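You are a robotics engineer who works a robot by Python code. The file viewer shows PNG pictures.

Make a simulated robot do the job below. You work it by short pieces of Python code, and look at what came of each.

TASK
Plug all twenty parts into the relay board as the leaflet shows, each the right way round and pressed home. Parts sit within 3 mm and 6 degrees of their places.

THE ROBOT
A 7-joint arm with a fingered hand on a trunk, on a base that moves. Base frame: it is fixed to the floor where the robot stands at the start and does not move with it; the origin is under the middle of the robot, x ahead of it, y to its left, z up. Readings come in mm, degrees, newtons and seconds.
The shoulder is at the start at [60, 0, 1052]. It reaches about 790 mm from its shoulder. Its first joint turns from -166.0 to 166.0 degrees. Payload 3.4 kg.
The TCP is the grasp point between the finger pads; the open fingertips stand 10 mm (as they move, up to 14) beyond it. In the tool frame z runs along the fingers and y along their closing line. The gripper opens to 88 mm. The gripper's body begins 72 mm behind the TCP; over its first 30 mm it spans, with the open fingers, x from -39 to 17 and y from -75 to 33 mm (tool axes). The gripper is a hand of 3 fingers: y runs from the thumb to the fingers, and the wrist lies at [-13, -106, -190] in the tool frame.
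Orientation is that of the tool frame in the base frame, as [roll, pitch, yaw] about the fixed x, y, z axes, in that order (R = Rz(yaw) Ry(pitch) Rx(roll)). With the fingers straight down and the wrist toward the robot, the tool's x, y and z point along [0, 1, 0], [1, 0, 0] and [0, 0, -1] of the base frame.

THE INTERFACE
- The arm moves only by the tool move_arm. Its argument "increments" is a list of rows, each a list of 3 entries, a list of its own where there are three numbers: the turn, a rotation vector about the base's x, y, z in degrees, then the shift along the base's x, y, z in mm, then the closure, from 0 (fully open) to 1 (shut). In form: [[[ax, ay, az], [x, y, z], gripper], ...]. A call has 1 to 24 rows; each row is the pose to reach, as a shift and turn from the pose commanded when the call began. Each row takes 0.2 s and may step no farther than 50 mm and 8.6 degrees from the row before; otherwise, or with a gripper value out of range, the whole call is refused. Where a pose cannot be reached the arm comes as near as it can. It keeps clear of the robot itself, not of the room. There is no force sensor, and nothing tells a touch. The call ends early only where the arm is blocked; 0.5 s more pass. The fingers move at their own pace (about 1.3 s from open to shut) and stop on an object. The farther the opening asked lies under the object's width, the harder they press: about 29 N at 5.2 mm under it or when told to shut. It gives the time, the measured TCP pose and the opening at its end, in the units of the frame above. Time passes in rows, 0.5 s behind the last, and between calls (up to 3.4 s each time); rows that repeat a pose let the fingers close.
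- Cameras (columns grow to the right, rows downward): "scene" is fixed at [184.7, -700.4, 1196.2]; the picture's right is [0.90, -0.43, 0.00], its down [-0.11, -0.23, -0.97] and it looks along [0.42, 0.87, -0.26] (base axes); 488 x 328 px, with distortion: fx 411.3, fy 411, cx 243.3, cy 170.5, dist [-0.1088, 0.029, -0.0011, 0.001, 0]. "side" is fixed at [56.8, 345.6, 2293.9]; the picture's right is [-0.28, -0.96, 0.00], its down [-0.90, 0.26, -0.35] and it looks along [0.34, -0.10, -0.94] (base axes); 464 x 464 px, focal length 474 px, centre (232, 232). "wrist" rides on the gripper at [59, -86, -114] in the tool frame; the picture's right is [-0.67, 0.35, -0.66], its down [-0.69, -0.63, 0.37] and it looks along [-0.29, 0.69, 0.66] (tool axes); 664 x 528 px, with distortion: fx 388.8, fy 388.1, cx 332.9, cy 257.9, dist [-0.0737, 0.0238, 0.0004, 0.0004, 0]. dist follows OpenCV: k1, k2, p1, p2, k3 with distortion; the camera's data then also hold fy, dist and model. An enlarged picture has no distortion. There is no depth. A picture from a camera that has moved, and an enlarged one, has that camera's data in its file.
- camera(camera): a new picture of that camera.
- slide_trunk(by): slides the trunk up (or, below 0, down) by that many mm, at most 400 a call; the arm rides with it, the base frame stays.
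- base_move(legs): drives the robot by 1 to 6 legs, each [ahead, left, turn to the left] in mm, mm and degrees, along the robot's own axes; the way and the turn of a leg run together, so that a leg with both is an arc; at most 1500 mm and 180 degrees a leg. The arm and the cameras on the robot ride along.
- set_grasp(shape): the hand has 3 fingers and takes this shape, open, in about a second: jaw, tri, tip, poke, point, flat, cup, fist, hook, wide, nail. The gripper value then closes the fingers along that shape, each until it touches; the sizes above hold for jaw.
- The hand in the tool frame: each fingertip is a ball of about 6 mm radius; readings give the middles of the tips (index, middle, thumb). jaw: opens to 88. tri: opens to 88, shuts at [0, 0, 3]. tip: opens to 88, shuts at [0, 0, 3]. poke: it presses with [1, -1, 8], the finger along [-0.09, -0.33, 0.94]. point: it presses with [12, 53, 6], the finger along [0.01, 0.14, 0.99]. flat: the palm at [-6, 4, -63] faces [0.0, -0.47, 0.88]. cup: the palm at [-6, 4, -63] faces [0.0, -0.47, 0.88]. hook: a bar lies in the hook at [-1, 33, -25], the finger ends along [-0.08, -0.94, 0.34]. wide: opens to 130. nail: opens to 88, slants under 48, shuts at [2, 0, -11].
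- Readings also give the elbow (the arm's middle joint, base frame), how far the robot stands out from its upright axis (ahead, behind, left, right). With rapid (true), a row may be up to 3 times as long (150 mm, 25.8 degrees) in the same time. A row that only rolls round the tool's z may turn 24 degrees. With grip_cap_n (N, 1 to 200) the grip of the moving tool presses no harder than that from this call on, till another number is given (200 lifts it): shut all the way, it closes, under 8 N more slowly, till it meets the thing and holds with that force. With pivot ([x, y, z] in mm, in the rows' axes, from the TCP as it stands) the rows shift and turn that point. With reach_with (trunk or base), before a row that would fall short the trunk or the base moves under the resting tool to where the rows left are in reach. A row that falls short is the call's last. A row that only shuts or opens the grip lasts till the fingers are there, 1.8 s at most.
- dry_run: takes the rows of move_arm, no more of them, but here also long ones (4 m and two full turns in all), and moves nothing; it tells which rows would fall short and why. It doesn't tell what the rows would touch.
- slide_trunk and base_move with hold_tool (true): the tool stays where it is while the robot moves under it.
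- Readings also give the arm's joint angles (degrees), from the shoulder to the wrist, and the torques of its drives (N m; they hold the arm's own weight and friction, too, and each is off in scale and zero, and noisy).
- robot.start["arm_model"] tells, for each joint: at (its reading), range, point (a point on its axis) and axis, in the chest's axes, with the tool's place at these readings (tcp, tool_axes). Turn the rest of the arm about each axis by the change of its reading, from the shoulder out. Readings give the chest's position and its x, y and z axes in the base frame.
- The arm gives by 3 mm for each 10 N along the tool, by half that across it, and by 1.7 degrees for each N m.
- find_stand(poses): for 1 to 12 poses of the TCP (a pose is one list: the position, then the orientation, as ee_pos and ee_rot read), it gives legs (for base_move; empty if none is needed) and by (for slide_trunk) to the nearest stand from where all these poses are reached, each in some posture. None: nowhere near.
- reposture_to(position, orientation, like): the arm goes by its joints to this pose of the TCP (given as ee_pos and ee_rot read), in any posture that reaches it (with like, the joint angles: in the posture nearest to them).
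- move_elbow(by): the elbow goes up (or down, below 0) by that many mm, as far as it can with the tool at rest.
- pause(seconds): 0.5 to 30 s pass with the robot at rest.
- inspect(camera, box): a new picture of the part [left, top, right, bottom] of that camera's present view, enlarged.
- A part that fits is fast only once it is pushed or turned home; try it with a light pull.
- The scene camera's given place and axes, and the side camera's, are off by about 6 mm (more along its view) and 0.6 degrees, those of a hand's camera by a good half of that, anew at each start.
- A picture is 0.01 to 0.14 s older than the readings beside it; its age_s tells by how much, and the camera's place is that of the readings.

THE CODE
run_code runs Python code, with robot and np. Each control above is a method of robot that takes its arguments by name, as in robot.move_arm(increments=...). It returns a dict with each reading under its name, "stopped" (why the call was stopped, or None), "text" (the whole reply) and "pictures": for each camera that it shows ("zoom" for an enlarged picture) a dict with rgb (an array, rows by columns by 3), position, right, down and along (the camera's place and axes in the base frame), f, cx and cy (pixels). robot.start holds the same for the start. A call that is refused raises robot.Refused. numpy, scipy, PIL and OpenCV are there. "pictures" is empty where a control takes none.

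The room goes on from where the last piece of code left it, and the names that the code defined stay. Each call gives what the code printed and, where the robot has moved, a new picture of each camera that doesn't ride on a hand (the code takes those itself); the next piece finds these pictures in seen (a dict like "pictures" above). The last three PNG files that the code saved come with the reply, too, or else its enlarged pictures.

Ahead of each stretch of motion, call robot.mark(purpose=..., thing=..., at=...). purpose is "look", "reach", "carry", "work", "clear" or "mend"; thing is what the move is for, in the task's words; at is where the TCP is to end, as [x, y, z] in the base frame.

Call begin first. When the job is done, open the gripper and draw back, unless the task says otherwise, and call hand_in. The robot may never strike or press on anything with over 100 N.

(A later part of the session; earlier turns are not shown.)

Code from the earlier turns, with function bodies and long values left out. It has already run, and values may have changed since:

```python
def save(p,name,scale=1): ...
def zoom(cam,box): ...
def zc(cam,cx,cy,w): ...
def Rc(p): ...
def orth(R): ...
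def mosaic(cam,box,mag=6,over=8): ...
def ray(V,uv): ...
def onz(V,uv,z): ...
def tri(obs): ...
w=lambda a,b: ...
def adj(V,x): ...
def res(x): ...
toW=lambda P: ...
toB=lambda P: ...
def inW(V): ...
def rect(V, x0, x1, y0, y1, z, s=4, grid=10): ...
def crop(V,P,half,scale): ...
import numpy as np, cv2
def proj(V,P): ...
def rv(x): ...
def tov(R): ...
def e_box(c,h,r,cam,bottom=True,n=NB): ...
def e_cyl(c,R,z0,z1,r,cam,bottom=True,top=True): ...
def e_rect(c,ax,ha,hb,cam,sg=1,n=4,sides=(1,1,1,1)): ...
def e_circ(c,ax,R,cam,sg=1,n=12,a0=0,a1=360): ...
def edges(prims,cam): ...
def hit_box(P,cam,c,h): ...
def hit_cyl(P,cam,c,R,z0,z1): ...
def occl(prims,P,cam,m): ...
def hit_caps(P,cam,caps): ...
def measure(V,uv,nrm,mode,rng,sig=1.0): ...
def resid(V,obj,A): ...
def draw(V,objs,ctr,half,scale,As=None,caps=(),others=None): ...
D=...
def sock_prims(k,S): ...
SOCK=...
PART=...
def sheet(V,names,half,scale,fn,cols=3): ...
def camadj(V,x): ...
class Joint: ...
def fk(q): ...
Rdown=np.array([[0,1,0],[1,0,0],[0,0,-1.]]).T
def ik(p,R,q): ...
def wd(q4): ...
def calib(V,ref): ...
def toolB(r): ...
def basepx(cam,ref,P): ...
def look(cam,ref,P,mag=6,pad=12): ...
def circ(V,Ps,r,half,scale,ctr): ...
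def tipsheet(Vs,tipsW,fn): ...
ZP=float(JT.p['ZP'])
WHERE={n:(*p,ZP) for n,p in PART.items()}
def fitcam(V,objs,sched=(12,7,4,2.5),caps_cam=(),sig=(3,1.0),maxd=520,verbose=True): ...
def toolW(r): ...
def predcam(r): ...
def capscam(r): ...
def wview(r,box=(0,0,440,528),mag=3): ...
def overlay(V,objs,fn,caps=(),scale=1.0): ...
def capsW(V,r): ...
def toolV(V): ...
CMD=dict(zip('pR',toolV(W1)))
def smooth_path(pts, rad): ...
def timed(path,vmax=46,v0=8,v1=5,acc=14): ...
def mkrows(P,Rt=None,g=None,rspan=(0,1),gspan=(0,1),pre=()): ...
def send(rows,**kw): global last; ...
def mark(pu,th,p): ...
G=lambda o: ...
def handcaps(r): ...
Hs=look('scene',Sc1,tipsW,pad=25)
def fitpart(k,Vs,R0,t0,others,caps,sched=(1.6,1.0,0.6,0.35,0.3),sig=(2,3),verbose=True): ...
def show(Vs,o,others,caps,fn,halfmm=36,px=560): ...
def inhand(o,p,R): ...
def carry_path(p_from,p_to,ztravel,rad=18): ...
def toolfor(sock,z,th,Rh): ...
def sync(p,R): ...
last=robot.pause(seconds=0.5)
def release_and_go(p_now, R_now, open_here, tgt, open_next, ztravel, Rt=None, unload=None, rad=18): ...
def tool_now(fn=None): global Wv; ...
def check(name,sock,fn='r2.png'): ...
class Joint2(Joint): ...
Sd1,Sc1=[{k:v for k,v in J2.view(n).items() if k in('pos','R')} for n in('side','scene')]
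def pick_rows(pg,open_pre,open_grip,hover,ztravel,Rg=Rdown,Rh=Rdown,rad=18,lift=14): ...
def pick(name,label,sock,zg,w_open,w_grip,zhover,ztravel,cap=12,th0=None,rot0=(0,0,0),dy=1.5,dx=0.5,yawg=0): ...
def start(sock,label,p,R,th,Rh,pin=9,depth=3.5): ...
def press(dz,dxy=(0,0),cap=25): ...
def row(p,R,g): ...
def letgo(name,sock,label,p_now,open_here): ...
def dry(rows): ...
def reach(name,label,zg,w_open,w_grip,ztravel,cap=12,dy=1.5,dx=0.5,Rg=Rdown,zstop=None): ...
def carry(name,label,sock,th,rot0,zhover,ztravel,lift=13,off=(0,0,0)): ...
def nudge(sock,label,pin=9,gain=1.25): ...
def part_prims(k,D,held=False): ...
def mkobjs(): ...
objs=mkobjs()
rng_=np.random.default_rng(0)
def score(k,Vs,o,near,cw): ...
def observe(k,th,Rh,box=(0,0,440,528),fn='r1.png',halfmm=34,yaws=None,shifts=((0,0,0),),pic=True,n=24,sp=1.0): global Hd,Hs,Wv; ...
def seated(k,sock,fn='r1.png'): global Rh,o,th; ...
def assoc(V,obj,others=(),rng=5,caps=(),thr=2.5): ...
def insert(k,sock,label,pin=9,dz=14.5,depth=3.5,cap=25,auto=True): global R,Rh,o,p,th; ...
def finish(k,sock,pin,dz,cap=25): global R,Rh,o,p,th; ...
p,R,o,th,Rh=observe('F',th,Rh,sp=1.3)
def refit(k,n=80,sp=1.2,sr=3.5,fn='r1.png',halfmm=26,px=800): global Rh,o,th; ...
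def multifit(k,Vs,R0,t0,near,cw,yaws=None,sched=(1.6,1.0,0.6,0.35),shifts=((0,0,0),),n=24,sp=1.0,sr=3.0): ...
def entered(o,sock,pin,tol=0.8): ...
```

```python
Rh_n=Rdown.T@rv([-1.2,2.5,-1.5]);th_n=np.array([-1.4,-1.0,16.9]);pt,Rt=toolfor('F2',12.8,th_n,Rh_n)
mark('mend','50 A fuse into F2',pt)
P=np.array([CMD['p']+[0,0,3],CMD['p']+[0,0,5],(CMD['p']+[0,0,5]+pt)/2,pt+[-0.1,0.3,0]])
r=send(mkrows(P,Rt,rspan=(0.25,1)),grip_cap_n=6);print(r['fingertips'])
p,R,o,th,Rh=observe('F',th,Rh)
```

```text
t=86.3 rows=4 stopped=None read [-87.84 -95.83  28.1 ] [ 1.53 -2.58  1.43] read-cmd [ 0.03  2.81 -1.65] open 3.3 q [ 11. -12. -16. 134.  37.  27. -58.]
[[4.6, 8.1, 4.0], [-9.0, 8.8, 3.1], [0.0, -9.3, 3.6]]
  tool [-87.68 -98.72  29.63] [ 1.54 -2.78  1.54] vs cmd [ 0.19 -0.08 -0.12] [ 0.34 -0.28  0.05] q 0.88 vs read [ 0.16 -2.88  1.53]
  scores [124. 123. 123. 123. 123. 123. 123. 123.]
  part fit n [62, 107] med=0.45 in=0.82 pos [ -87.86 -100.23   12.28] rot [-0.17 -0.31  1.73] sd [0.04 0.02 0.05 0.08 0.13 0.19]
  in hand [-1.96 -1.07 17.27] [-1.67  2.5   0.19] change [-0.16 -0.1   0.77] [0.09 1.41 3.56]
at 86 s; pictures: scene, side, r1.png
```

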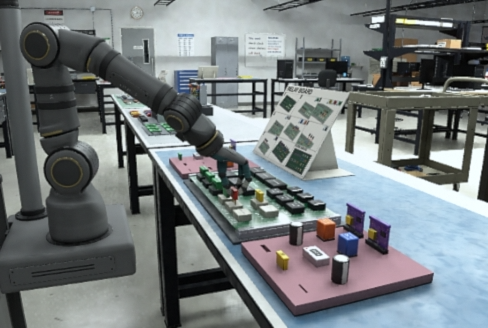

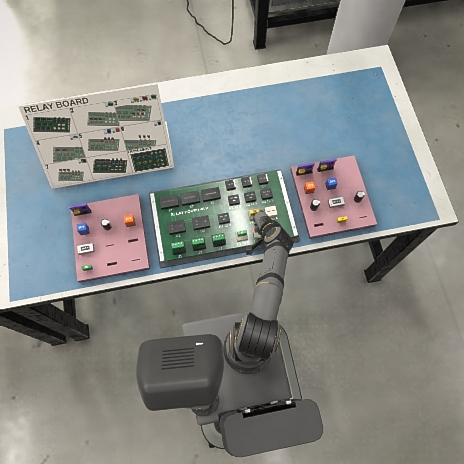

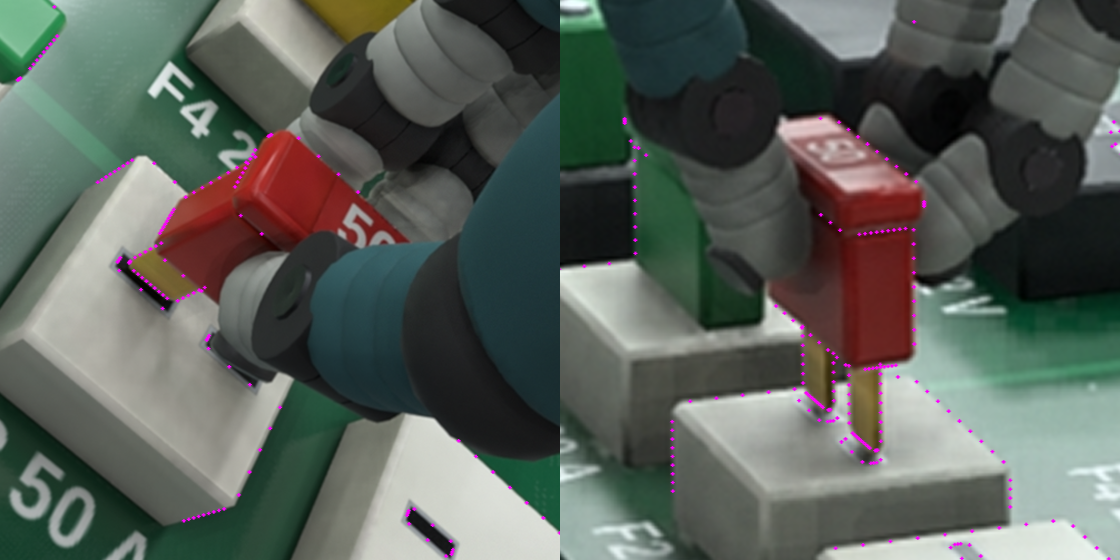

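```python
def down(sock,label,dz,dxy=(0,0),yaw=0):
    mark('work',label+' into '+sock,CMD['p']-[0,0,dz+10])
    return send(mkrows(CMD['p']+np.array([[dxy[0],dxy[1],-dz*f] for f in(0.25,0.6,1)]),rv([0,0,yaw])@CMD['R'],rspan=(0,0.34)))
down('F2','50 A fuse',4.8,(-0.1,0.15),-0.6)
p,R,o,th,Rh=observe('F',th,Rh,shifts=((0,0,0),(0,0,2)))
if entered(o,'F2',11): print(finish('F','F2',11,16.3))
```

```text
t=87.2 rows=3 stopped=None read [-88.94 -97.03  25.1 ] [ 1.42 -2.49  1.04] read-cmd [-0.97  1.46  0.15] open 3.2 q [ 10. -12. -17. 135.  38.  26. -58.]
  tool [-87.72 -98.67  26.11] [ 1.51 -2.73  1.13] vs cmd [ 0.25 -0.18  1.15] [ 0.32 -0.22  0.24] q 0.87 vs read [ 1.22 -1.64  1.01]
  scores [102. 101. 101. 100. 100. 100.  94.  93.]
  part fit n [55, 87] med=0.36 in=0.79 pos [ -88.39 -100.01   10.27] rot [-1.4  -2.16  0.48] sd [0.05 0.03 0.05 0.1  0.11 0.22]
  in hand [-1.73 -1.45 15.75] [-2.92  0.59 -0.58] change [ 0.23 -0.39 -1.52] [-1.26 -1.92 -0.72]
  tip off [ 0.02 -0.27] z 10.27 rot [-1.4  -2.16  0.48] NOT IN
at 87 s; pictures: scene, side, r1.png
```

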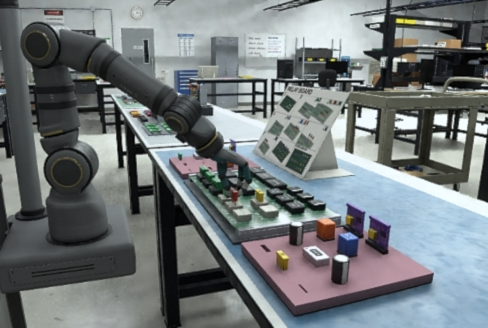

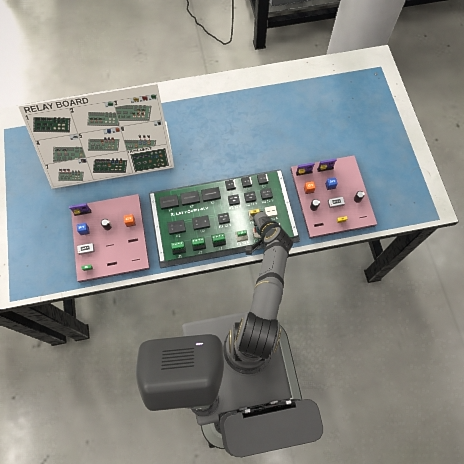

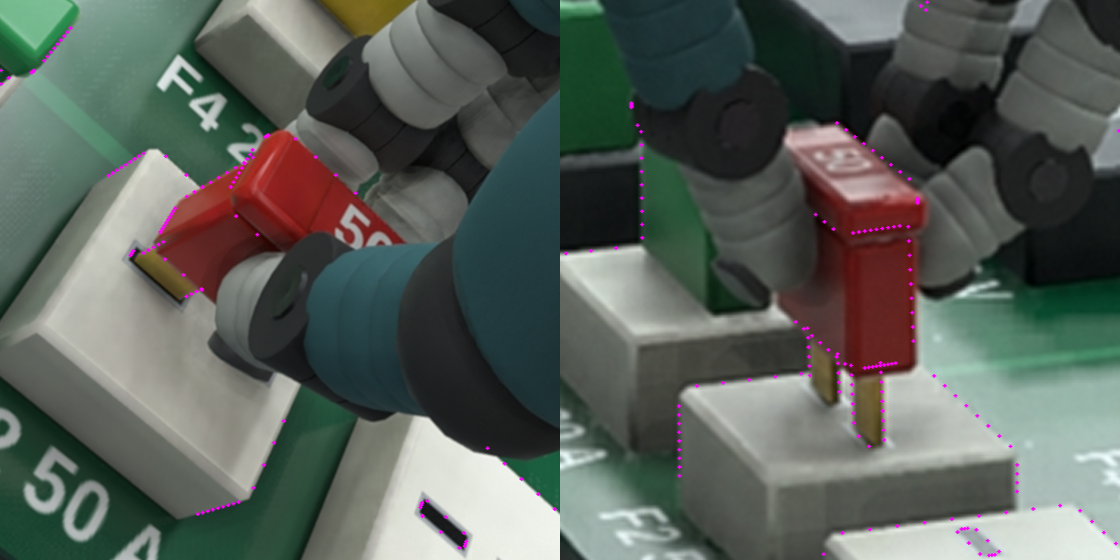

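```python
def score(k,Vs,o,near,cw):
    s=0
    for V in Vs:
        A=assoc(V,o,near,2.5,cw,thr=2.0)
        if A is not None: r=resid(V,o,A)/A['w'];s+=(np.sqrt(A['w'])*np.exp(-0.5*(r/0.9)**2)).sum()-0.5*A['tot']
    return s
o=(o[0],rv([-0.5,0,0.5]),np.array([-87.9,-100,9.0]));refit('F',n=30,sp=0.6,sr=1.5);entered(o,'F2',11)
```

```text
scores [30. 30. 30. 30. 30. 30. 30. 30.]
  part fit n [46, 81] med=0.38 in=0.86 pos [ -88.13 -100.2     9.22] rot [-0.58 -0.51  0.32] sd [0.05 0.03 0.06 0.12 0.16 0.21]
  in hand [-1.96 -1.25 16.8 ] [-2.08  2.23 -0.79]
  tip off [-0.03 -0.31] z 9.22 rot [-0.58 -0.51  0.32] OK
at 87 s; pictures: r1.png
```

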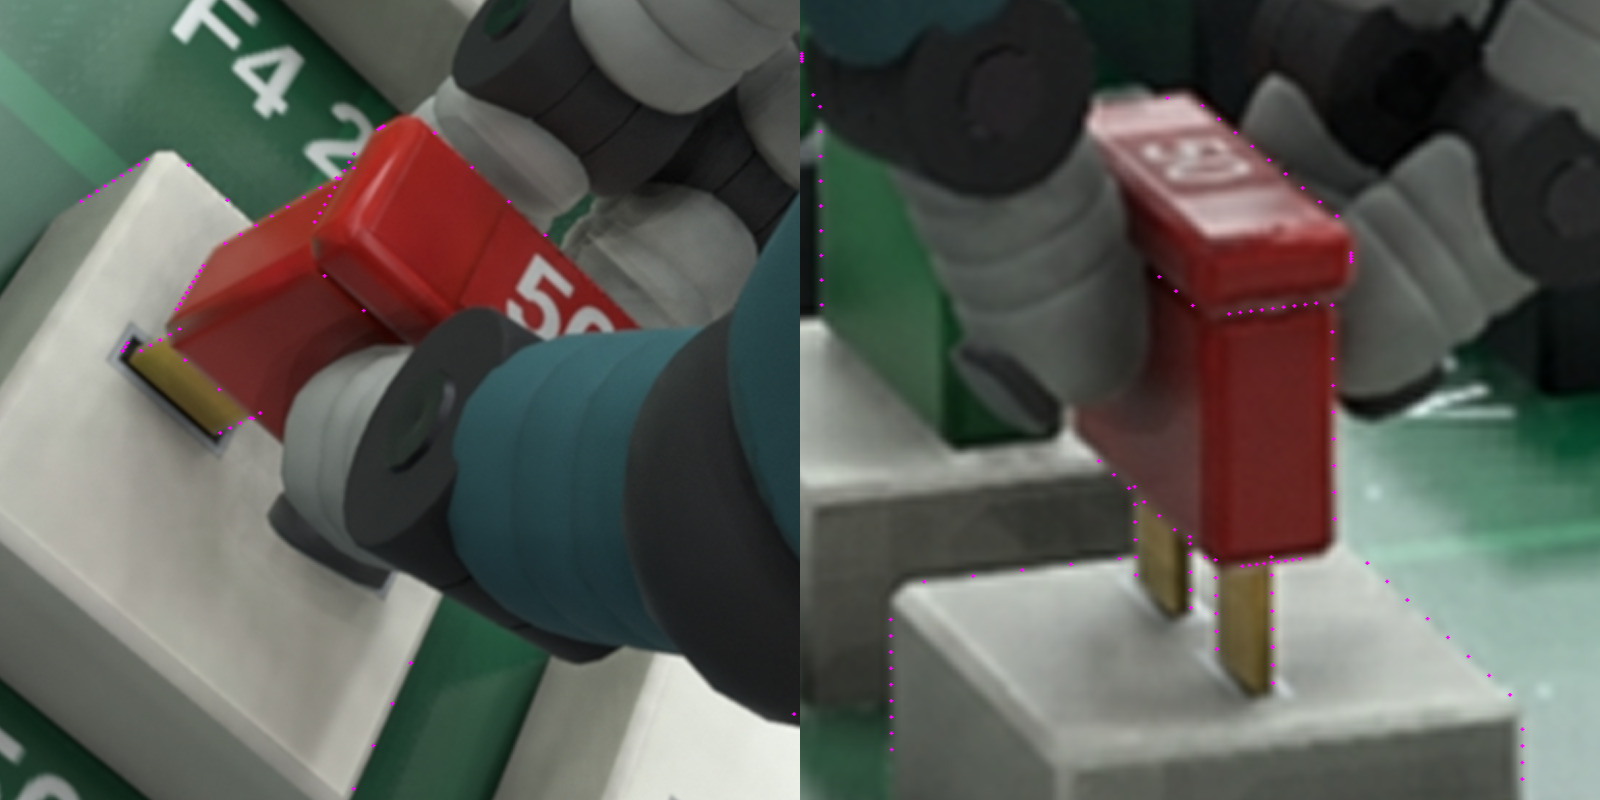

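```python
print(finish('F','F2',11,16.3))
```

```text
t=88.7 rows=6 stopped=None read [-88.15 -96.96  15.  ] [ 1.53 -2.89  1.03] read-cmd [-0.22  1.61  6.35] open 2.7 q [  9. -10. -18. 136.  42.  24. -63.]
  tips [[4.6, 8.1, 4.0], [-9.2, 8.0, 2.3], [1.5, -7.2, 1.6]] tq [-0.02, 1.82, -0.67, 0.69, -0.38, -0.16, -0.28]
  tool [-87.61 -98.78  14.92] [ 1.55 -2.97  1.07] vs cmd [ 0.32 -0.21  6.27] [ 0.36 -0.46  0.17] q 0.84 vs read [ 0.54 -1.82 -0.08]
  scores [30.]
  part fit n [36, 52] med=0.25 in=0.92 pos [ -87.74 -100.26   -0.49] rot [-0.58  1.5  -0.14] sd [0.05 0.02 0.06 0.14 0.27 0.25]
  in hand [-1.88 -0.97 15.34] [-2.12  4.48 -1.22] change [ 0.07  0.28 -1.46] [-0.03  2.24 -0.47]
  scores [29. 29. 29. 29. 29. 29. 29. 29.]
  part fit n [36, 51] med=0.25 in=0.92 pos [ -87.76 -100.25   -0.49] rot [-0.58  1.56 -0.18] sd [0.05 0.02 0.06 0.14 0.27 0.25]
  seat off [ 0.24 -0.25  0.01] in hand [-1.88 -0.98 15.34]
True
at 89 s; pictures: scene, side, r3.png
```

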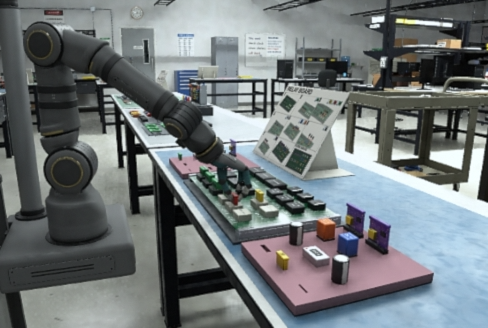

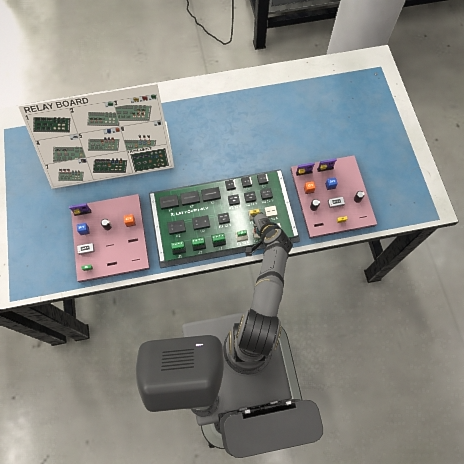

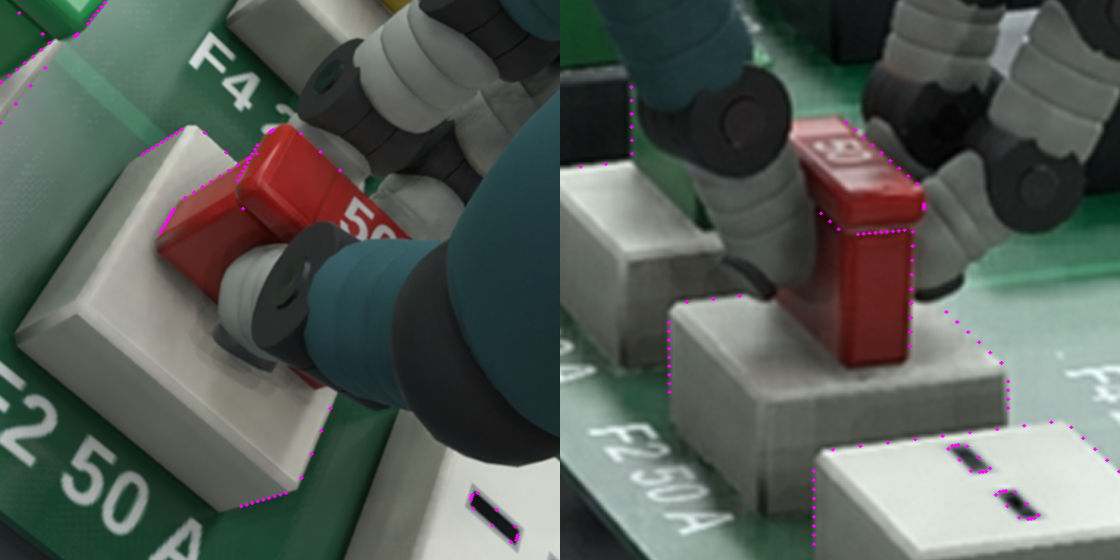

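```python
def carry(name,label,sock,th,rot0,zhover,ztravel,lift=13,off=(0,0,0),cap=None):
    th=np.array(th,float);Rh=Rdown.T@rv(rot0);pt,Rt=toolfor(sock,zhover,th,Rh);pt=pt+off;pg=CMD['p'];Rg=CMD['R'];g=CMD['g']
    p1=pg+[0,0,lift];rows=[row(pg+[0,0,lift*0.35],Rg,g),row(p1,Rg,g)]
    P=timed(carry_path(p1,pt,ztravel,16),v0=14,v1=4);n=len(P);w=tov(Rt@Rg.T)
    rows+=[row(q,rv(w*float(np.clip(i/max(1,n-3),0,1)))@Rg,g) for i,q in enumerate(P)]
    dry(rows);mark('carry',label+' to '+sock,pt);send(rows,**({} if cap is None else dict(grip_cap_n=cap)));print('  tips',last['fingertips'])
    WHERE[name]=None;globals()['objs']=mkobjs();return th,Rh
letgo('F50','F2','50 A fuse',p,25)
reach('F30b','30 A fuse for F5',18.7,27,1,48,dy=0,dx=1.2,cap=8)
check('F50','F2')
assert last['opening']<9
th,Rh=carry('F30b','30 A fuse','F5',(-0.8,-1.5,16.5),(0,3,0),15,63,off=(0,0,-0.3),cap=6)
p,R,o,th,Rh=observe('F',th,Rh,sp=1.3)
```

```text
t=90.3 rows=3 stopped=None read [-87.84 -97.04  14.5 ] [ 1.52 -2.49  1.04] read-cmd [-0.23  1.74 -0.12] open 26.3 q [  9. -10. -18. 136.  41.  25. -62.]
t=96.4 rows=19 stopped=None read [-96.98 454.48  -2.5 ] [ 0.1  -0.4  -0.13] read-cmd [-0.68  4.48 -0.87] open 6.1 q [ 82. -53. 120.  75.  16.  50.  53.]
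  tips [[5.0, 6.7, 2.5], [-9.7, 6.3, 4.2], [0.7, -11.1, 2.5]]
  part fit n [79, 78] med=0.19 in=0.87 pos [ -87.91 -100.27   -0.57] rot [-0.49  0.34 -0.47] sd [0.04 0.05 0.05 0.21 0.31 0.22]
  F50 in F2: off [ 0.09 -0.27 -0.33] [-0.49  0.34 -0.47]
t=100.9 rows=20 stopped=None read [ -25.63 -153.36   31.5 ] [ 0.3  -2.9   0.06] read-cmd [-1.27  0.84  0.24] open 5.7 q [ 26.   5.  -6. 116.  43.  30. -63.]
  tips [[5.1, 5.9, 3.4], [-8.6, 6.3, 3.0], [0.7, -11.1, 2.5]]
  tool [ -24.52 -155.27   31.95] [ 0.35 -3.07  0.14] vs cmd [-0.16 -1.07  0.7 ] [ 0.35 -0.07  0.15] q 0.85 vs read [ 1.11 -1.91  0.45]
  scores [29. 28. 28. 28. 28. 28. 28. 28.]
  part fit n [64, 100] med=0.39 in=0.80 pos [ -27.28 -156.26   14.97] rot [ 0.87  0.99 -2.81] sd [0.05 0.02 0.05 0.08 0.14 0.19]
  in hand [-1.08 -3.67 16.81] [ 0.44  4.05 -2.98] change [-0.28 -2.17  0.31] [ 0.36  1.05 -2.99]
at 101 s; pictures: scene, side, r2.png, r1.png
```

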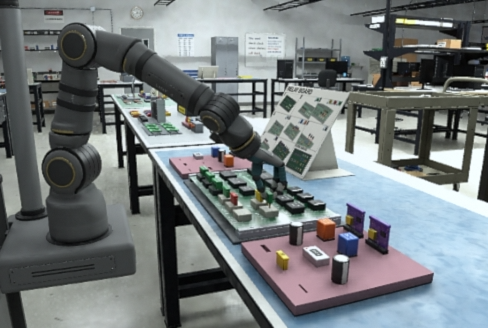

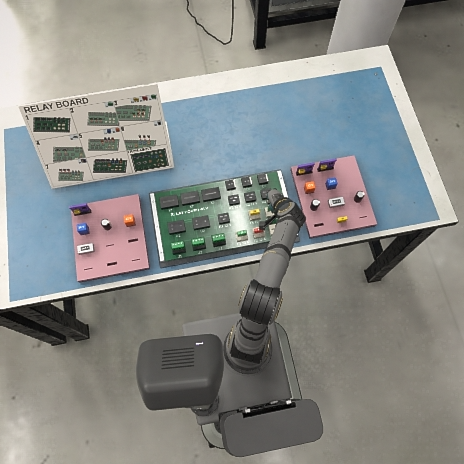

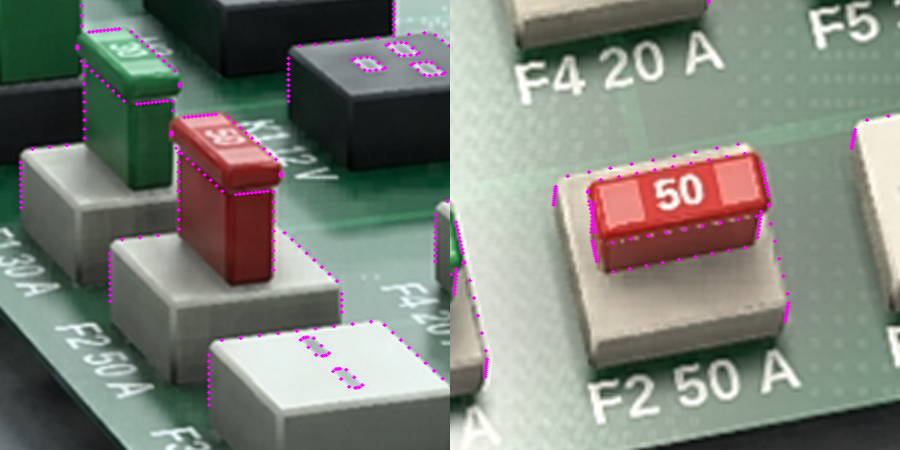

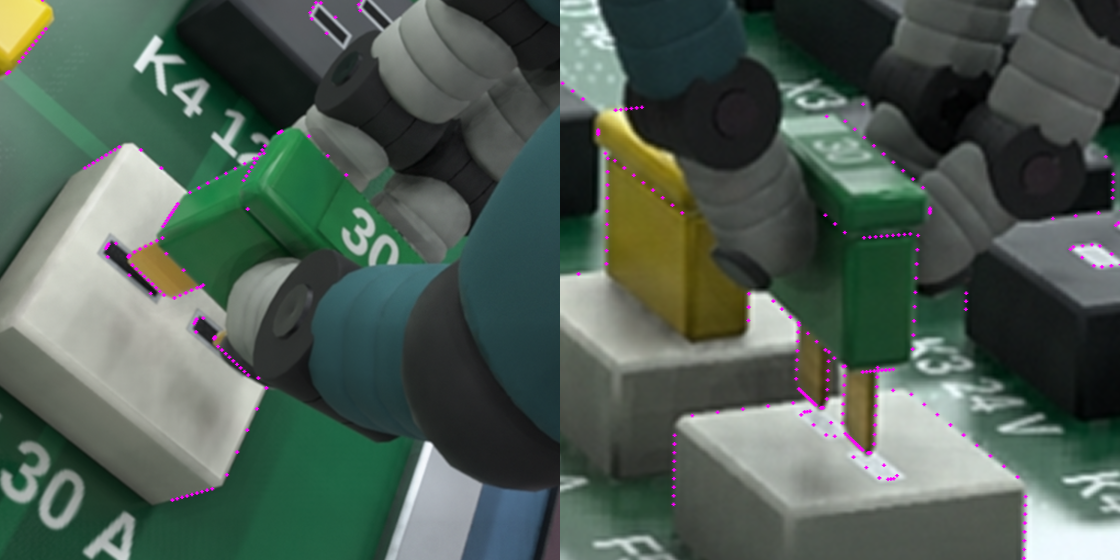

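```python
def shrink(Rh,f=0.7,mean=-0.7):
    a=tov(Rdown@Rh);a[2]=mean+f*(a[2]-mean);return Rdown.T@rv(a)
Rh=shrink(Rh);print(insert('F','F5','30 A fuse',11,16.3))
```

```text
t=102.4 rows=6 stopped=None read [ -23.39 -151.46   24.7 ] [-0.73 -4.11  2.1 ] read-cmd [-0.81  2.21  0.19] open 5.8 q [ 26.   5.  -5. 118.  47.  29. -70.]
  tool [ -22.29 -154.08   25.93] [-0.69 -4.29  2.11] vs cmd [ 0.29 -0.42  1.41] [-0.24 -0.24 -0.2 ] q 0.84 vs read [ 1.09 -2.62  1.23]
  scores [32. 32. 32. 32. 32. 32. 32. 32.]
  part fit n [43, 81] med=0.31 in=0.90 pos [ -25.03 -155.4     9.49] rot [-0.48 -0.27  0.16] sd [0.05 0.03 0.05 0.11 0.16 0.21]
  in hand [-0.99 -4.01 16.2 ] [ 0.21  4.03 -1.93] change [ 0.09 -0.34 -0.61] [-0.21 -0.02  0.37]
  tip off [ 0.02 -0.49] z 9.49 rot [-0.48 -0.27  0.16] OK
t=104.1 rows=6 stopped=None read [ -23.43 -150.96   13.5 ] [-0.82 -4.42  2.1 ] read-cmd [-0.83  2.69  5.29] open 4.2 q [ 27.   6.  -4. 119.  51.  27. -74.]
  tips [[5.1, 5.9, 3.4], [-12.1, 5.7, 2.6], [0.2, -9.6, 1.2]] tq [0.95, 0.54, -1.62, 1.01, -0.69, -0.35, -0.17]
  tool [ -22.8  -153.5    14.09] [-0.83 -4.65  2.2 ] vs cmd [-0.2   0.16  5.88] [-0.37 -0.61 -0.1 ] q 0.81 vs read [ 0.63 -2.53  0.59]
  scores [-1.]
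  part fit n [10, 27] med=0.18 in=0.81 pos [ -26.02 -154.97   -1.79] rot [-1.78  1.6   5.29] sd [0.1  0.07 0.11 0.31 0.52 0.63]
  in hand [-1.1  -4.55 15.58] [-0.71  6.24  3.17] change [-0.11 -0.54 -0.62] [-0.7   2.22  5.13]
  scores [22. 22. 21. 21. 21. 21. 21. 21.]
  part fit n [36, 50] med=0.23 in=0.88 pos [ -24.95 -155.4    -0.72] rot [-0.48  0.43 -0.29] sd [0.05 0.03 0.06 0.16 0.31 0.28]
  seat off [ 0.05 -0.4  -0.22] in hand [-1.59 -3.41 14.62]
True
at 104 s; pictures: scene, side, r1.png, r3.png
```

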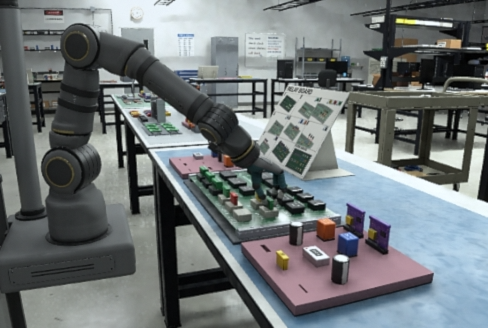

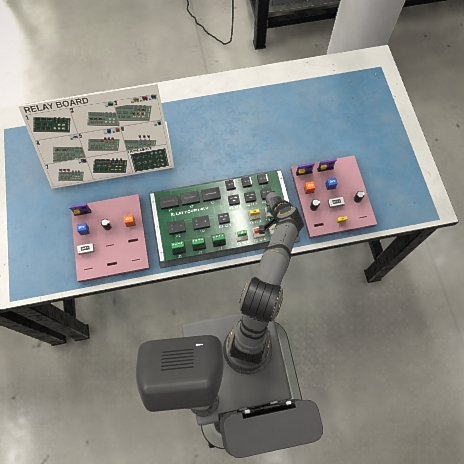

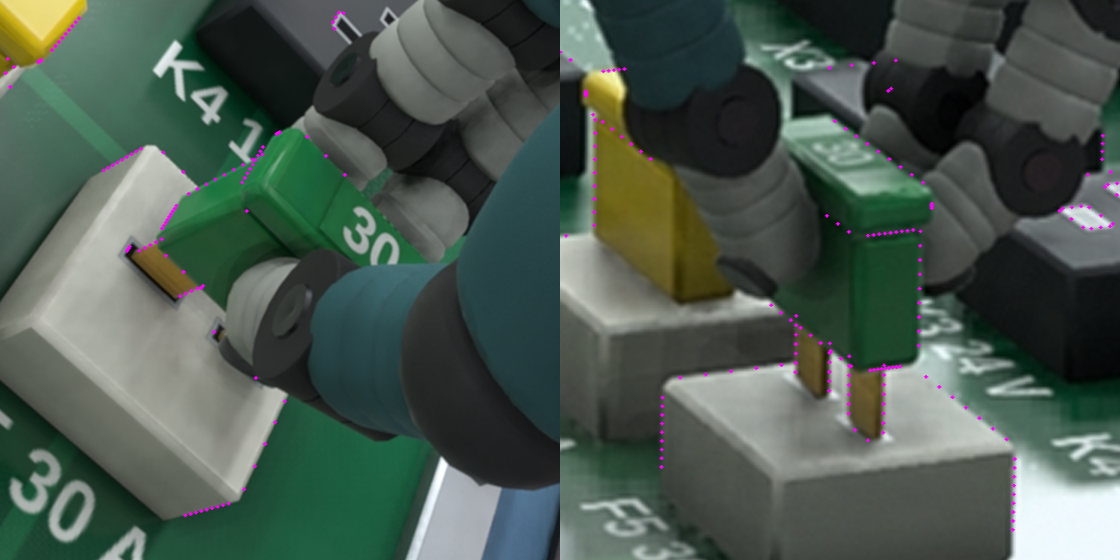

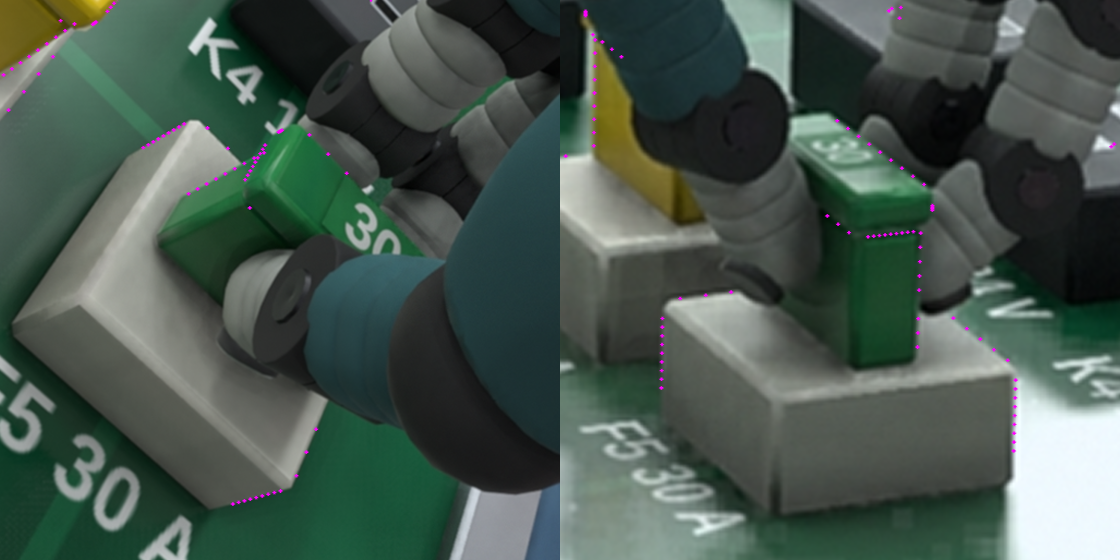

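```python
letgo('F30b','F5','30 A fuse',p,25)
reach('F20R','20 A fuse for F3',18.4,27,1,48,dy=1.5,dx=1.2,cap=8)
assert last['opening']<9
th,Rh=carry('F20R','20 A fuse','F3',(-1.2,-2.2,16.8),(0,3.5,-1),15,48,off=(0.4,0,0.2),cap=6)
p,R,o,th,Rh=observe('F',th,Rh,sp=1.3)
```

```text
t=106.2 rows=3 stopped=None read [ -23.25 -149.54   12.9 ] [-0.73 -4.11  2.  ] read-cmd [-0.45  3.95 -0.89] open 23.2 q [ 27.   6.  -4. 119.  51.  28. -74.]
t=110.3 rows=12 stopped=None read [ -96.53 -370.86   -3.6 ] [-0.1   0.   -0.23] read-cmd [-0.23  2.64 -1.67] open 4.3 q [ 51.  31. -12.  87.  49.  53. -87.]
  tips [[4.3, 6.9, 4.4], [-9.3, 7.2, 3.2], [-0.7, -9.9, 1.2]]
t=113.0 rows=11 stopped=None read [ -88.42 -150.28   31.3 ] [ 0.03 -3.3   0.87] read-cmd [-1.97  3.49 -0.8 ] open 3.4 q [ 33.  -6.  -4. 129.  46.  33. -73.]
  tips [[5.0, 6.2, 4.1], [-9.0, 6.8, 4.1], [-0.4, -11.2, 2.5]]
  tool [ -87.42 -152.6    32.92] [-0.06 -3.51  1.09] vs cmd [-0.97  1.17  0.82] [-0.07 -0.01  0.09] q 0.86 vs read [ 1.   -2.33  1.62]
  scores [39. 39. 39. 39. 39. 39. 39. 39.]
  part fit n [62, 108] med=0.37 in=0.80 pos [ -89.3  -154.31   15.63] rot [-0.89 -0.17  3.47] sd [0.04 0.02 0.04 0.09 0.11 0.18]
  in hand [-1.64 -2.97 17.14] [-0.72  3.35  2.4 ] change [-0.44 -0.77  0.34] [-0.62 -0.14  3.42]
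at 113 s; pictures: scene, side, r1.png
```

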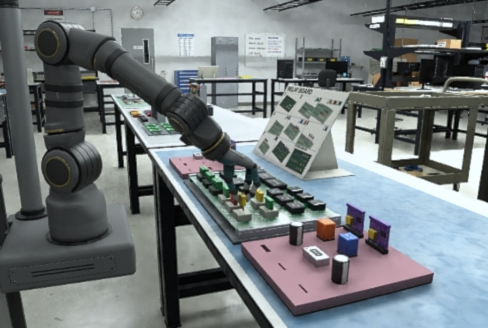

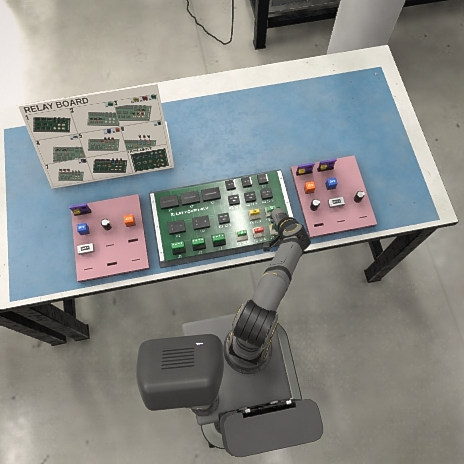

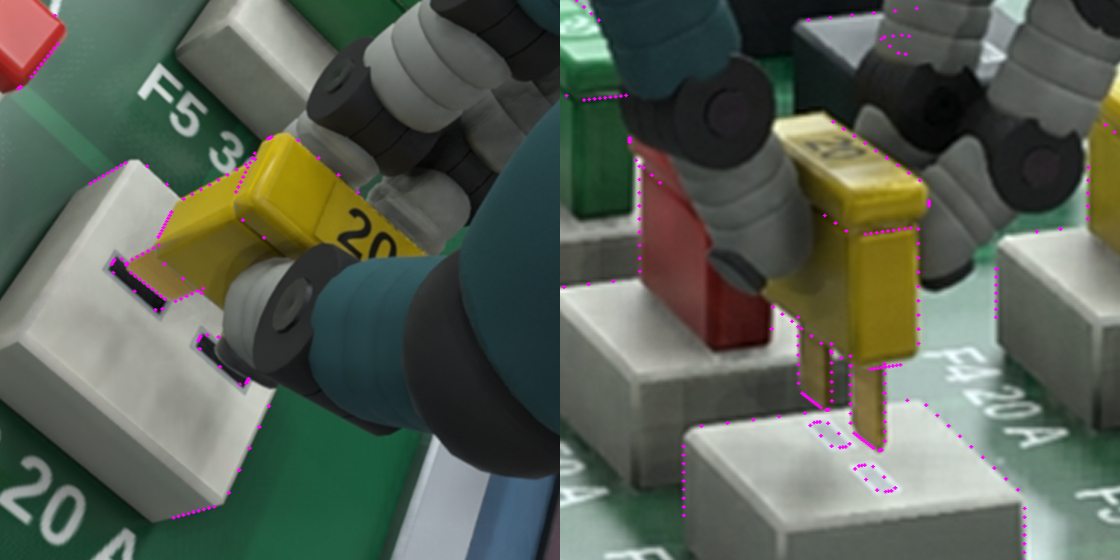

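```python
Rh=shrink(Rh,0.35);print(insert('F','F3','20 A fuse',11,16.3))
```

```text
t=114.6 rows=6 stopped=None read [ -84.85 -150.98   22.5 ] [ 0.59 -3.2  -0.45] read-cmd [ 1.18  2.62 -2.31] open 4.1 q [ 33.  -5.  -4. 129.  48.  31. -73.]
  tool [ -85.41 -153.5    24.53] [ 0.58 -3.39 -0.42] vs cmd [ 0.62  0.09 -0.28] [-0.14 -0.04 -0.03] q 0.85 vs read [-0.56 -2.52  2.03]
  scores [33. 33. 33. 33. 33. 33. 33. 33.]
  part fit n [47, 76] med=0.26 in=0.81 pos [ -87.83 -154.92    8.25] rot [-1.22  1.51  0.3 ] sd [0.04 0.03 0.06 0.1  0.16 0.21]
  in hand [-1.61 -3.37 16.1 ] [-1.79  4.91  0.75] change [ 0.03 -0.41 -1.05] [-1.06  1.56  0.38]
  tip off [-0.12 -0.16] z 8.25 rot [-1.22  1.51  0.3 ] OK
t=116.2 rows=6 stopped=None read [ -87.18 -151.88   12.3 ] [ 0.39 -3.5  -0.44] read-cmd [-0.61  2.03  3.79] open 2.3 q [ 33.  -4.  -4. 130.  52.  30. -77.]
  tips [[5.7, 6.1, 3.3], [-10.4, 6.7, 3.4], [1.0, -9.3, 1.7]] tq [0.98, 2.06, -1.48, 1.48, -0.81, -0.71, -0.36]
  tool [ -85.76 -154.22   14.01] [ 0.48 -3.69 -0.38] vs cmd [ 0.81 -0.31  5.51] [-0.24 -0.34 -0.01] q 0.85 vs read [ 1.42 -2.34  1.71]
  scores [25.]
  part fit n [37, 51] med=0.31 in=0.90 pos [ -87.57 -155.22   -0.78] rot [-0.43  0.98 -0.06] sd [0.05 0.03 0.06 0.16 0.28 0.26]
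  in hand [-1.13 -2.75 14.64] [-0.91  4.67  0.33] change [ 0.47  0.62 -1.46] [ 0.86 -0.24 -0.45]
  scores [25. 25. 25. 25. 25. 25. 25. 25.]
  part fit n [37, 50] med=0.26 in=0.86 pos [ -87.71 -155.17   -0.73] rot [-0.13  1.75 -0.53] sd [0.05 0.03 0.06 0.15 0.28 0.26]
  seat off [ 0.29 -0.17 -0.23] in hand [-1.09 -2.88 14.58]
True
at 116 s; pictures: scene, side, r1.png, r3.png
```

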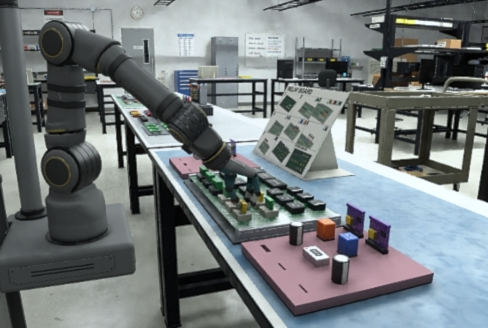

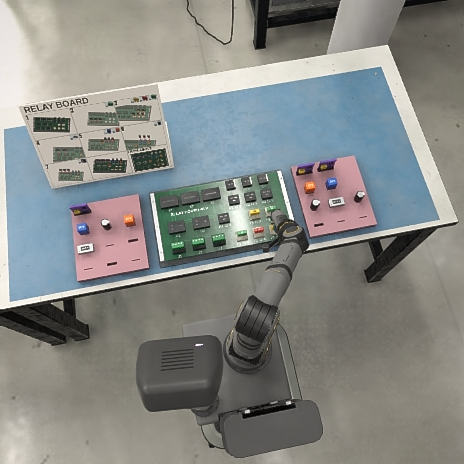

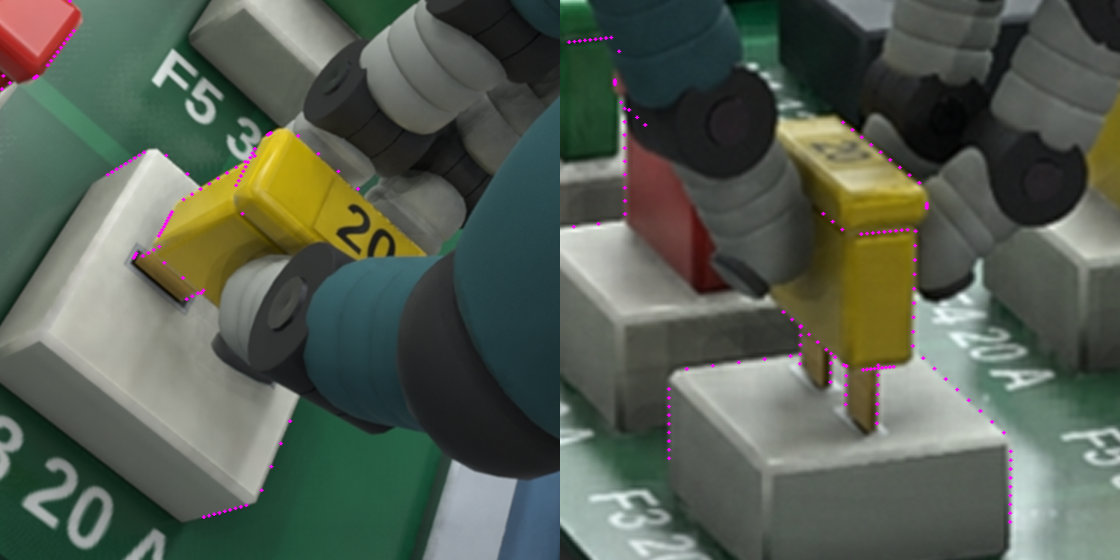

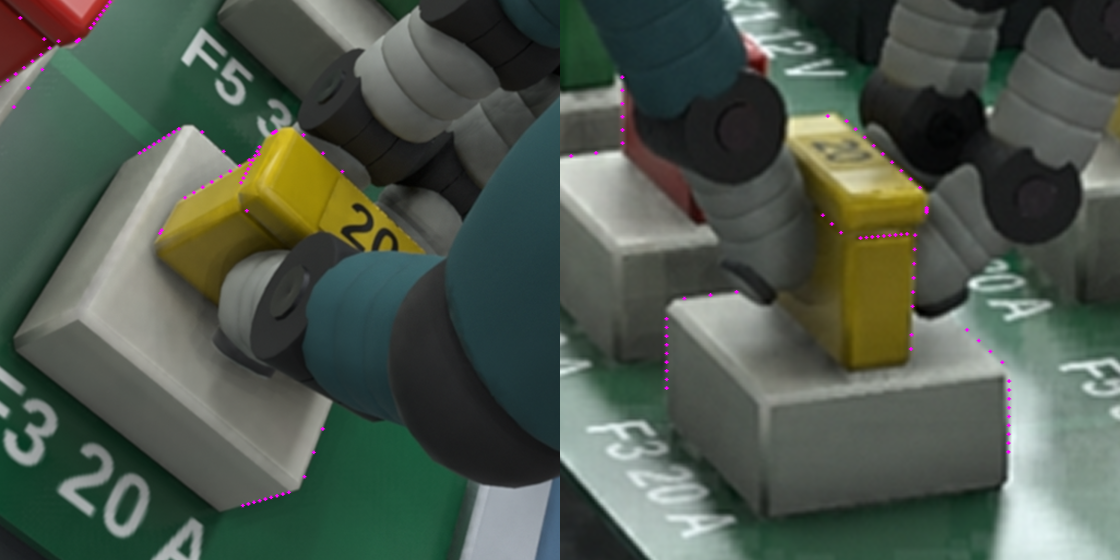

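```python
letgo('F20R','F3','20 A fuse',p,25)
Rg=rv([0,-1.8,0])@Rdown
reach('U_R','converter for U2',14,36,17,48,dy=1.2,dx=0,cap=10,Rg=Rg,zstop=12)
p,R=tool_now('r1.png')
tipsW=np.array(last['fingertips'])@R.T+p;print(tipsW)
Hs=look('scene',Sc1,tipsW,pad=40);save(Hs,'r2.png',1.3)
```

```text
t=117.9 rows=3 stopped=None read [ -85.17 -151.91   10.8 ] [ 0.59 -3.   -0.45] read-cmd [ 0.59  2.31 -2.91] open 24.7 q [ 33.  -4.  -4. 130.  52.  30. -77.]
t=120.4 rows=10 stopped=None read [ -31.99 -373.29    9.  ] [-0.01 -1.9  -0.33] read-cmd [ 0.51  0.51 -3.  ] open 35.6 q [ 47.  38. -10.  74.  48.  53. -78.]
  tips [[4.5, 24.8, 3.4], [-8.6, 24.3, 2.4], [0.1, -23.5, 1.4]]
  cam fit n=606 med=0.40 in=0.80 shift [-0.59  0.06  0.42  0.24  0.07 -0.07] sd [0.02 0.04 0.04]
  tool [ -31.24 -375.99   10.33] [-0.02 -2.09 -0.15] vs cmd [ 1.26 -2.19 -1.67] [-0.02 -0.29 -0.15]
[[  -6.32 -371.56    7.83]
 [  -6.89 -384.66    8.82]
 [ -54.67 -375.83    8.07]]
at 120 s; pictures: scene, side, r1.png, r2.png
```

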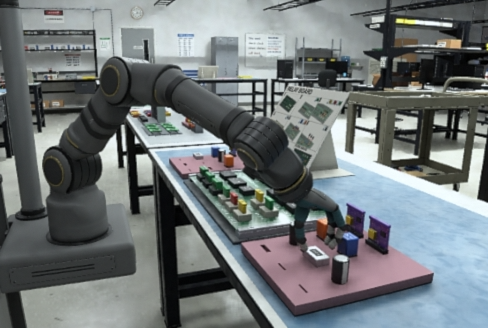

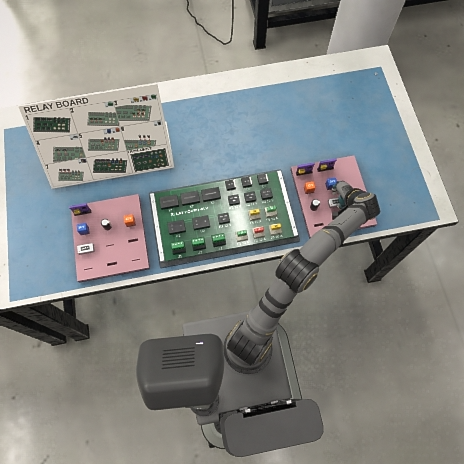

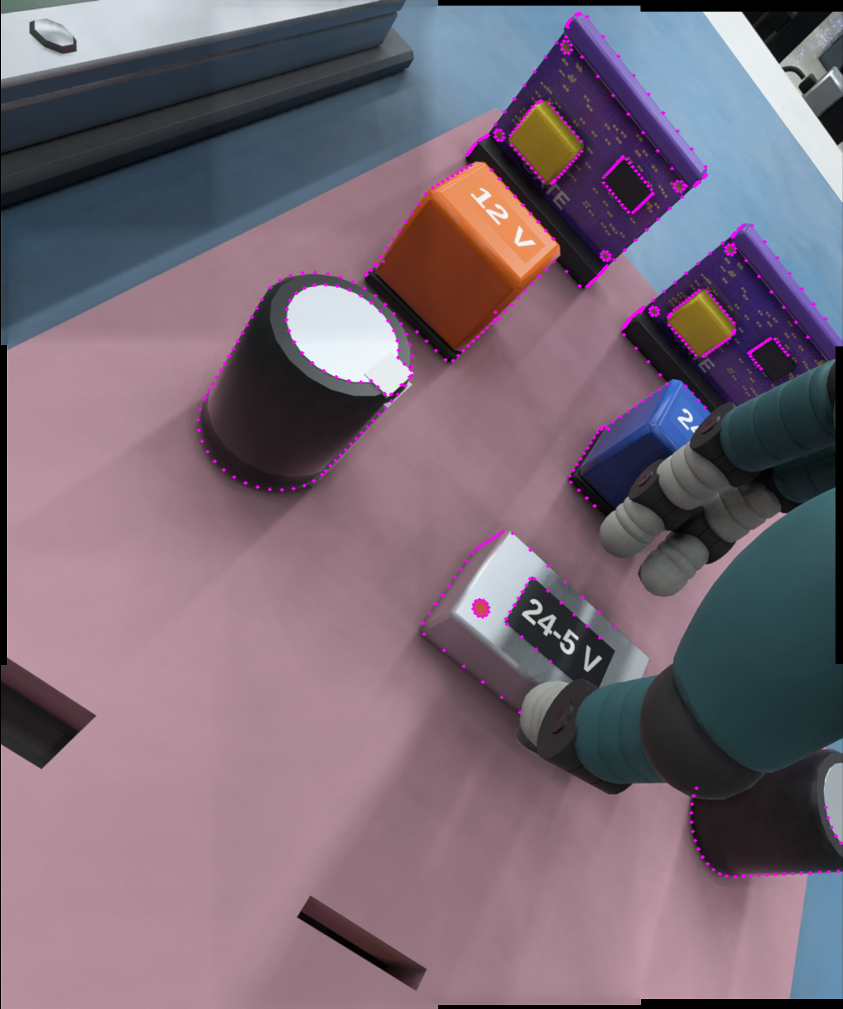

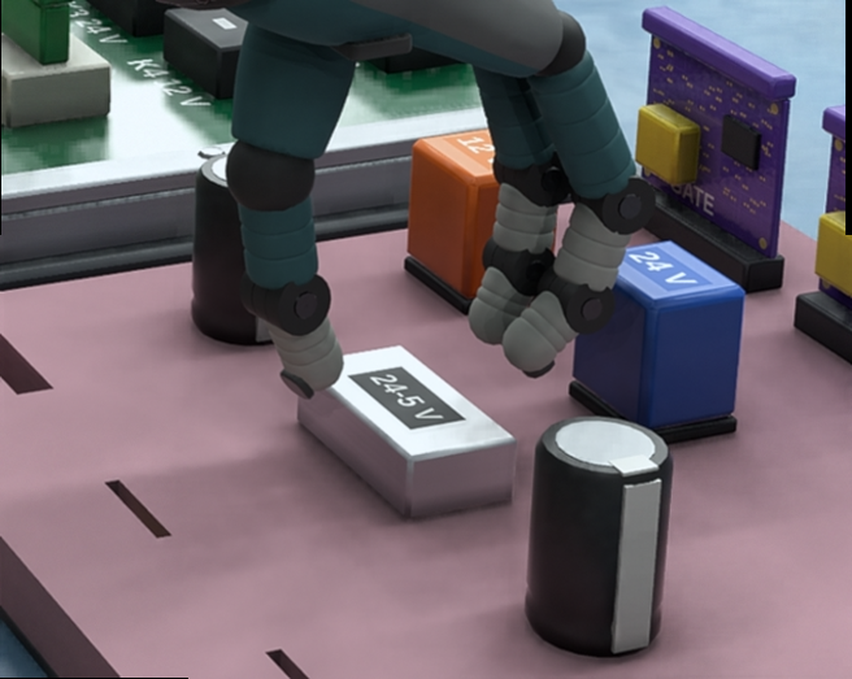

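```python
def descend(name,label,zg,w_grip,dx,dy,Rg,cap=10):
    pg=np.array([PART[name][0]+dx,PART[name][1]+dy,ZP+zg]);P=timed(np.array([CMD['p'],pg]),v0=6,v1=3,acc=5)
    P[:,:2]=pg[:2];P[0,:2]=pg[:2]*0.7+CMD['p'][:2]*0.3
    rows=[row(q,Rg,CMD['g']) for q in P]+[row(pg,Rg,G(w_grip))];mark('reach',label,pg);send(rows,grip_cap_n=cap);print('  tips',last['fingertips'])
sync(p,R);descend('U_R','converter for U2',13.8,18,-0.6,1.2,R,cap=10)
th,Rh=carry('U_R','converter','U2',(-1.2,-0.5,13.3),(0,2.5,-0.7),14,57,off=(0,0,0),cap=8)
p,R,o,th,Rh=observe('U',th,Rh,sp=1.0,halfmm=40)
```

```text
t=122.7 rows=5 stopped=None read [ -32.76 -370.15   -7.  ] [-0.01 -1.9  -0.33] read-cmd [ 0.34  3.65 -0.47] open 23.5 q [ 47.  38. -10.  77.  49.  51. -81.]
  tips [[5.0, 17.2, 2.5], [-10.2, 17.8, 3.2], [-0.2, -17.5, 1.7]]
t=126.5 rows=17 stopped=None read [-18.01  81.13  26.9 ] [ 0.11 -2.3   0.67] read-cmd [ 0.09  4.93 -0.41] open 23.1 q [ 16.  -2.  27. 125. -17.  19.  24.]
  tips [[4.2, 16.0, 2.8], [-10.2, 17.8, 3.2], [0.2, -18.1, 1.5]]
  tool [-17.97  77.98  27.44] [ 0.   -2.44  0.71] vs cmd [0.13 1.77 0.14] [0.   0.06 0.01] q 0.79 vs read [ 0.04 -3.16  0.54]
  scores [34. 34. 34. 34. 34. 34. 34. 34.]
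  part fit n [47, 57] med=0.20 in=0.91 pos [-19.02  75.76  14.17] rot [-0.56 -1.99 -0.39] sd [0.06 0.03 0.05 0.1  0.21 0.11]
  in hand [-2.2  -1.64 13.21] [-0.59  0.45 -1.09] change [-1.   -1.14 -0.09] [-0.61 -2.05 -0.37]
at 127 s; pictures: scene, side, r1.png
```

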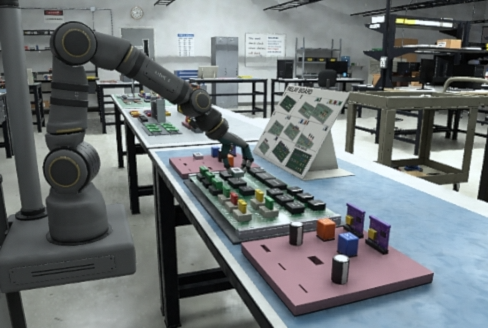

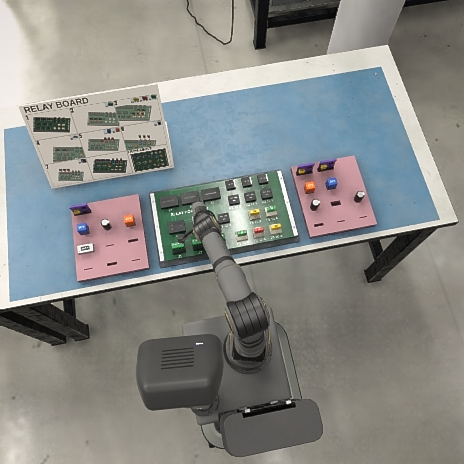

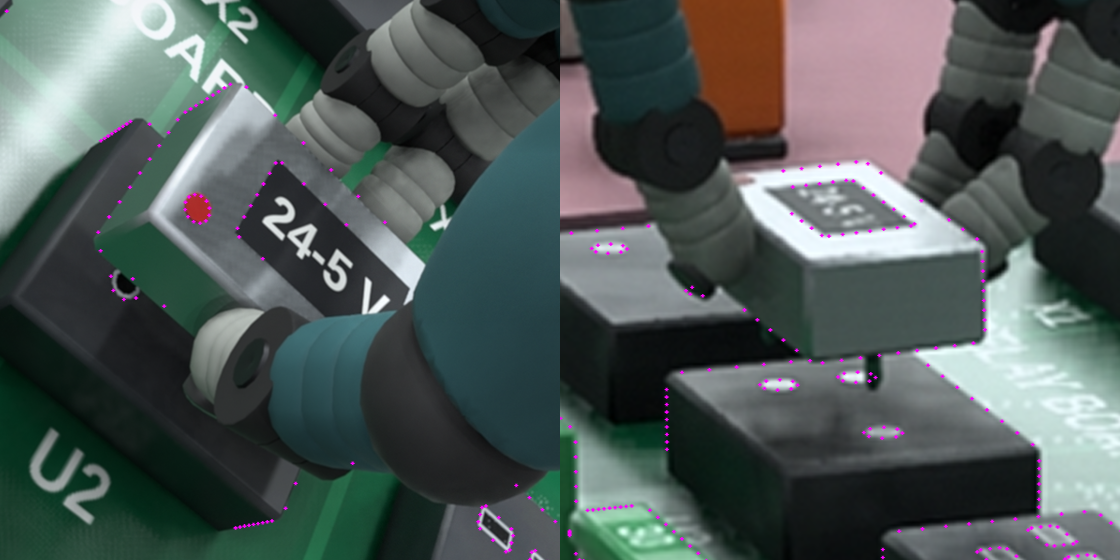

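```python
def pinlen(pxy,uv,halfmm,px=560):
    c=o[2]+o[1]@[0,0,0.3*max(q[1][2]+q[2][2] if q[0]=='box' else q[4] for q in o[0] if q[0] in('box','cyl'))];half=halfmm*Hs['f']/((c-Hs['pos'])@Hs['R'][:,2]);u0=proj(Hs,c)[0]
    for L in(7,8,9,10,11,12): print(L,(proj(Hs,o[2]+o[1]@[*pxy,-L])[0]-u0)*px/2/half+[px*1.5,px/2],uv)
pinlen((0,-14),(873,390),40)
```

```text
7 [875.23 382.07] (873, 390)
8 [875.47 388.84] (873, 390)
9 [875.72 395.61] (873, 390)
10 [875.96 402.38] (873, 390)
11 [876.21 409.14] (873, 390)
12 [876.46 415.91] (873, 390)
at 127 s; pictures: none, as the robot has not moved
```

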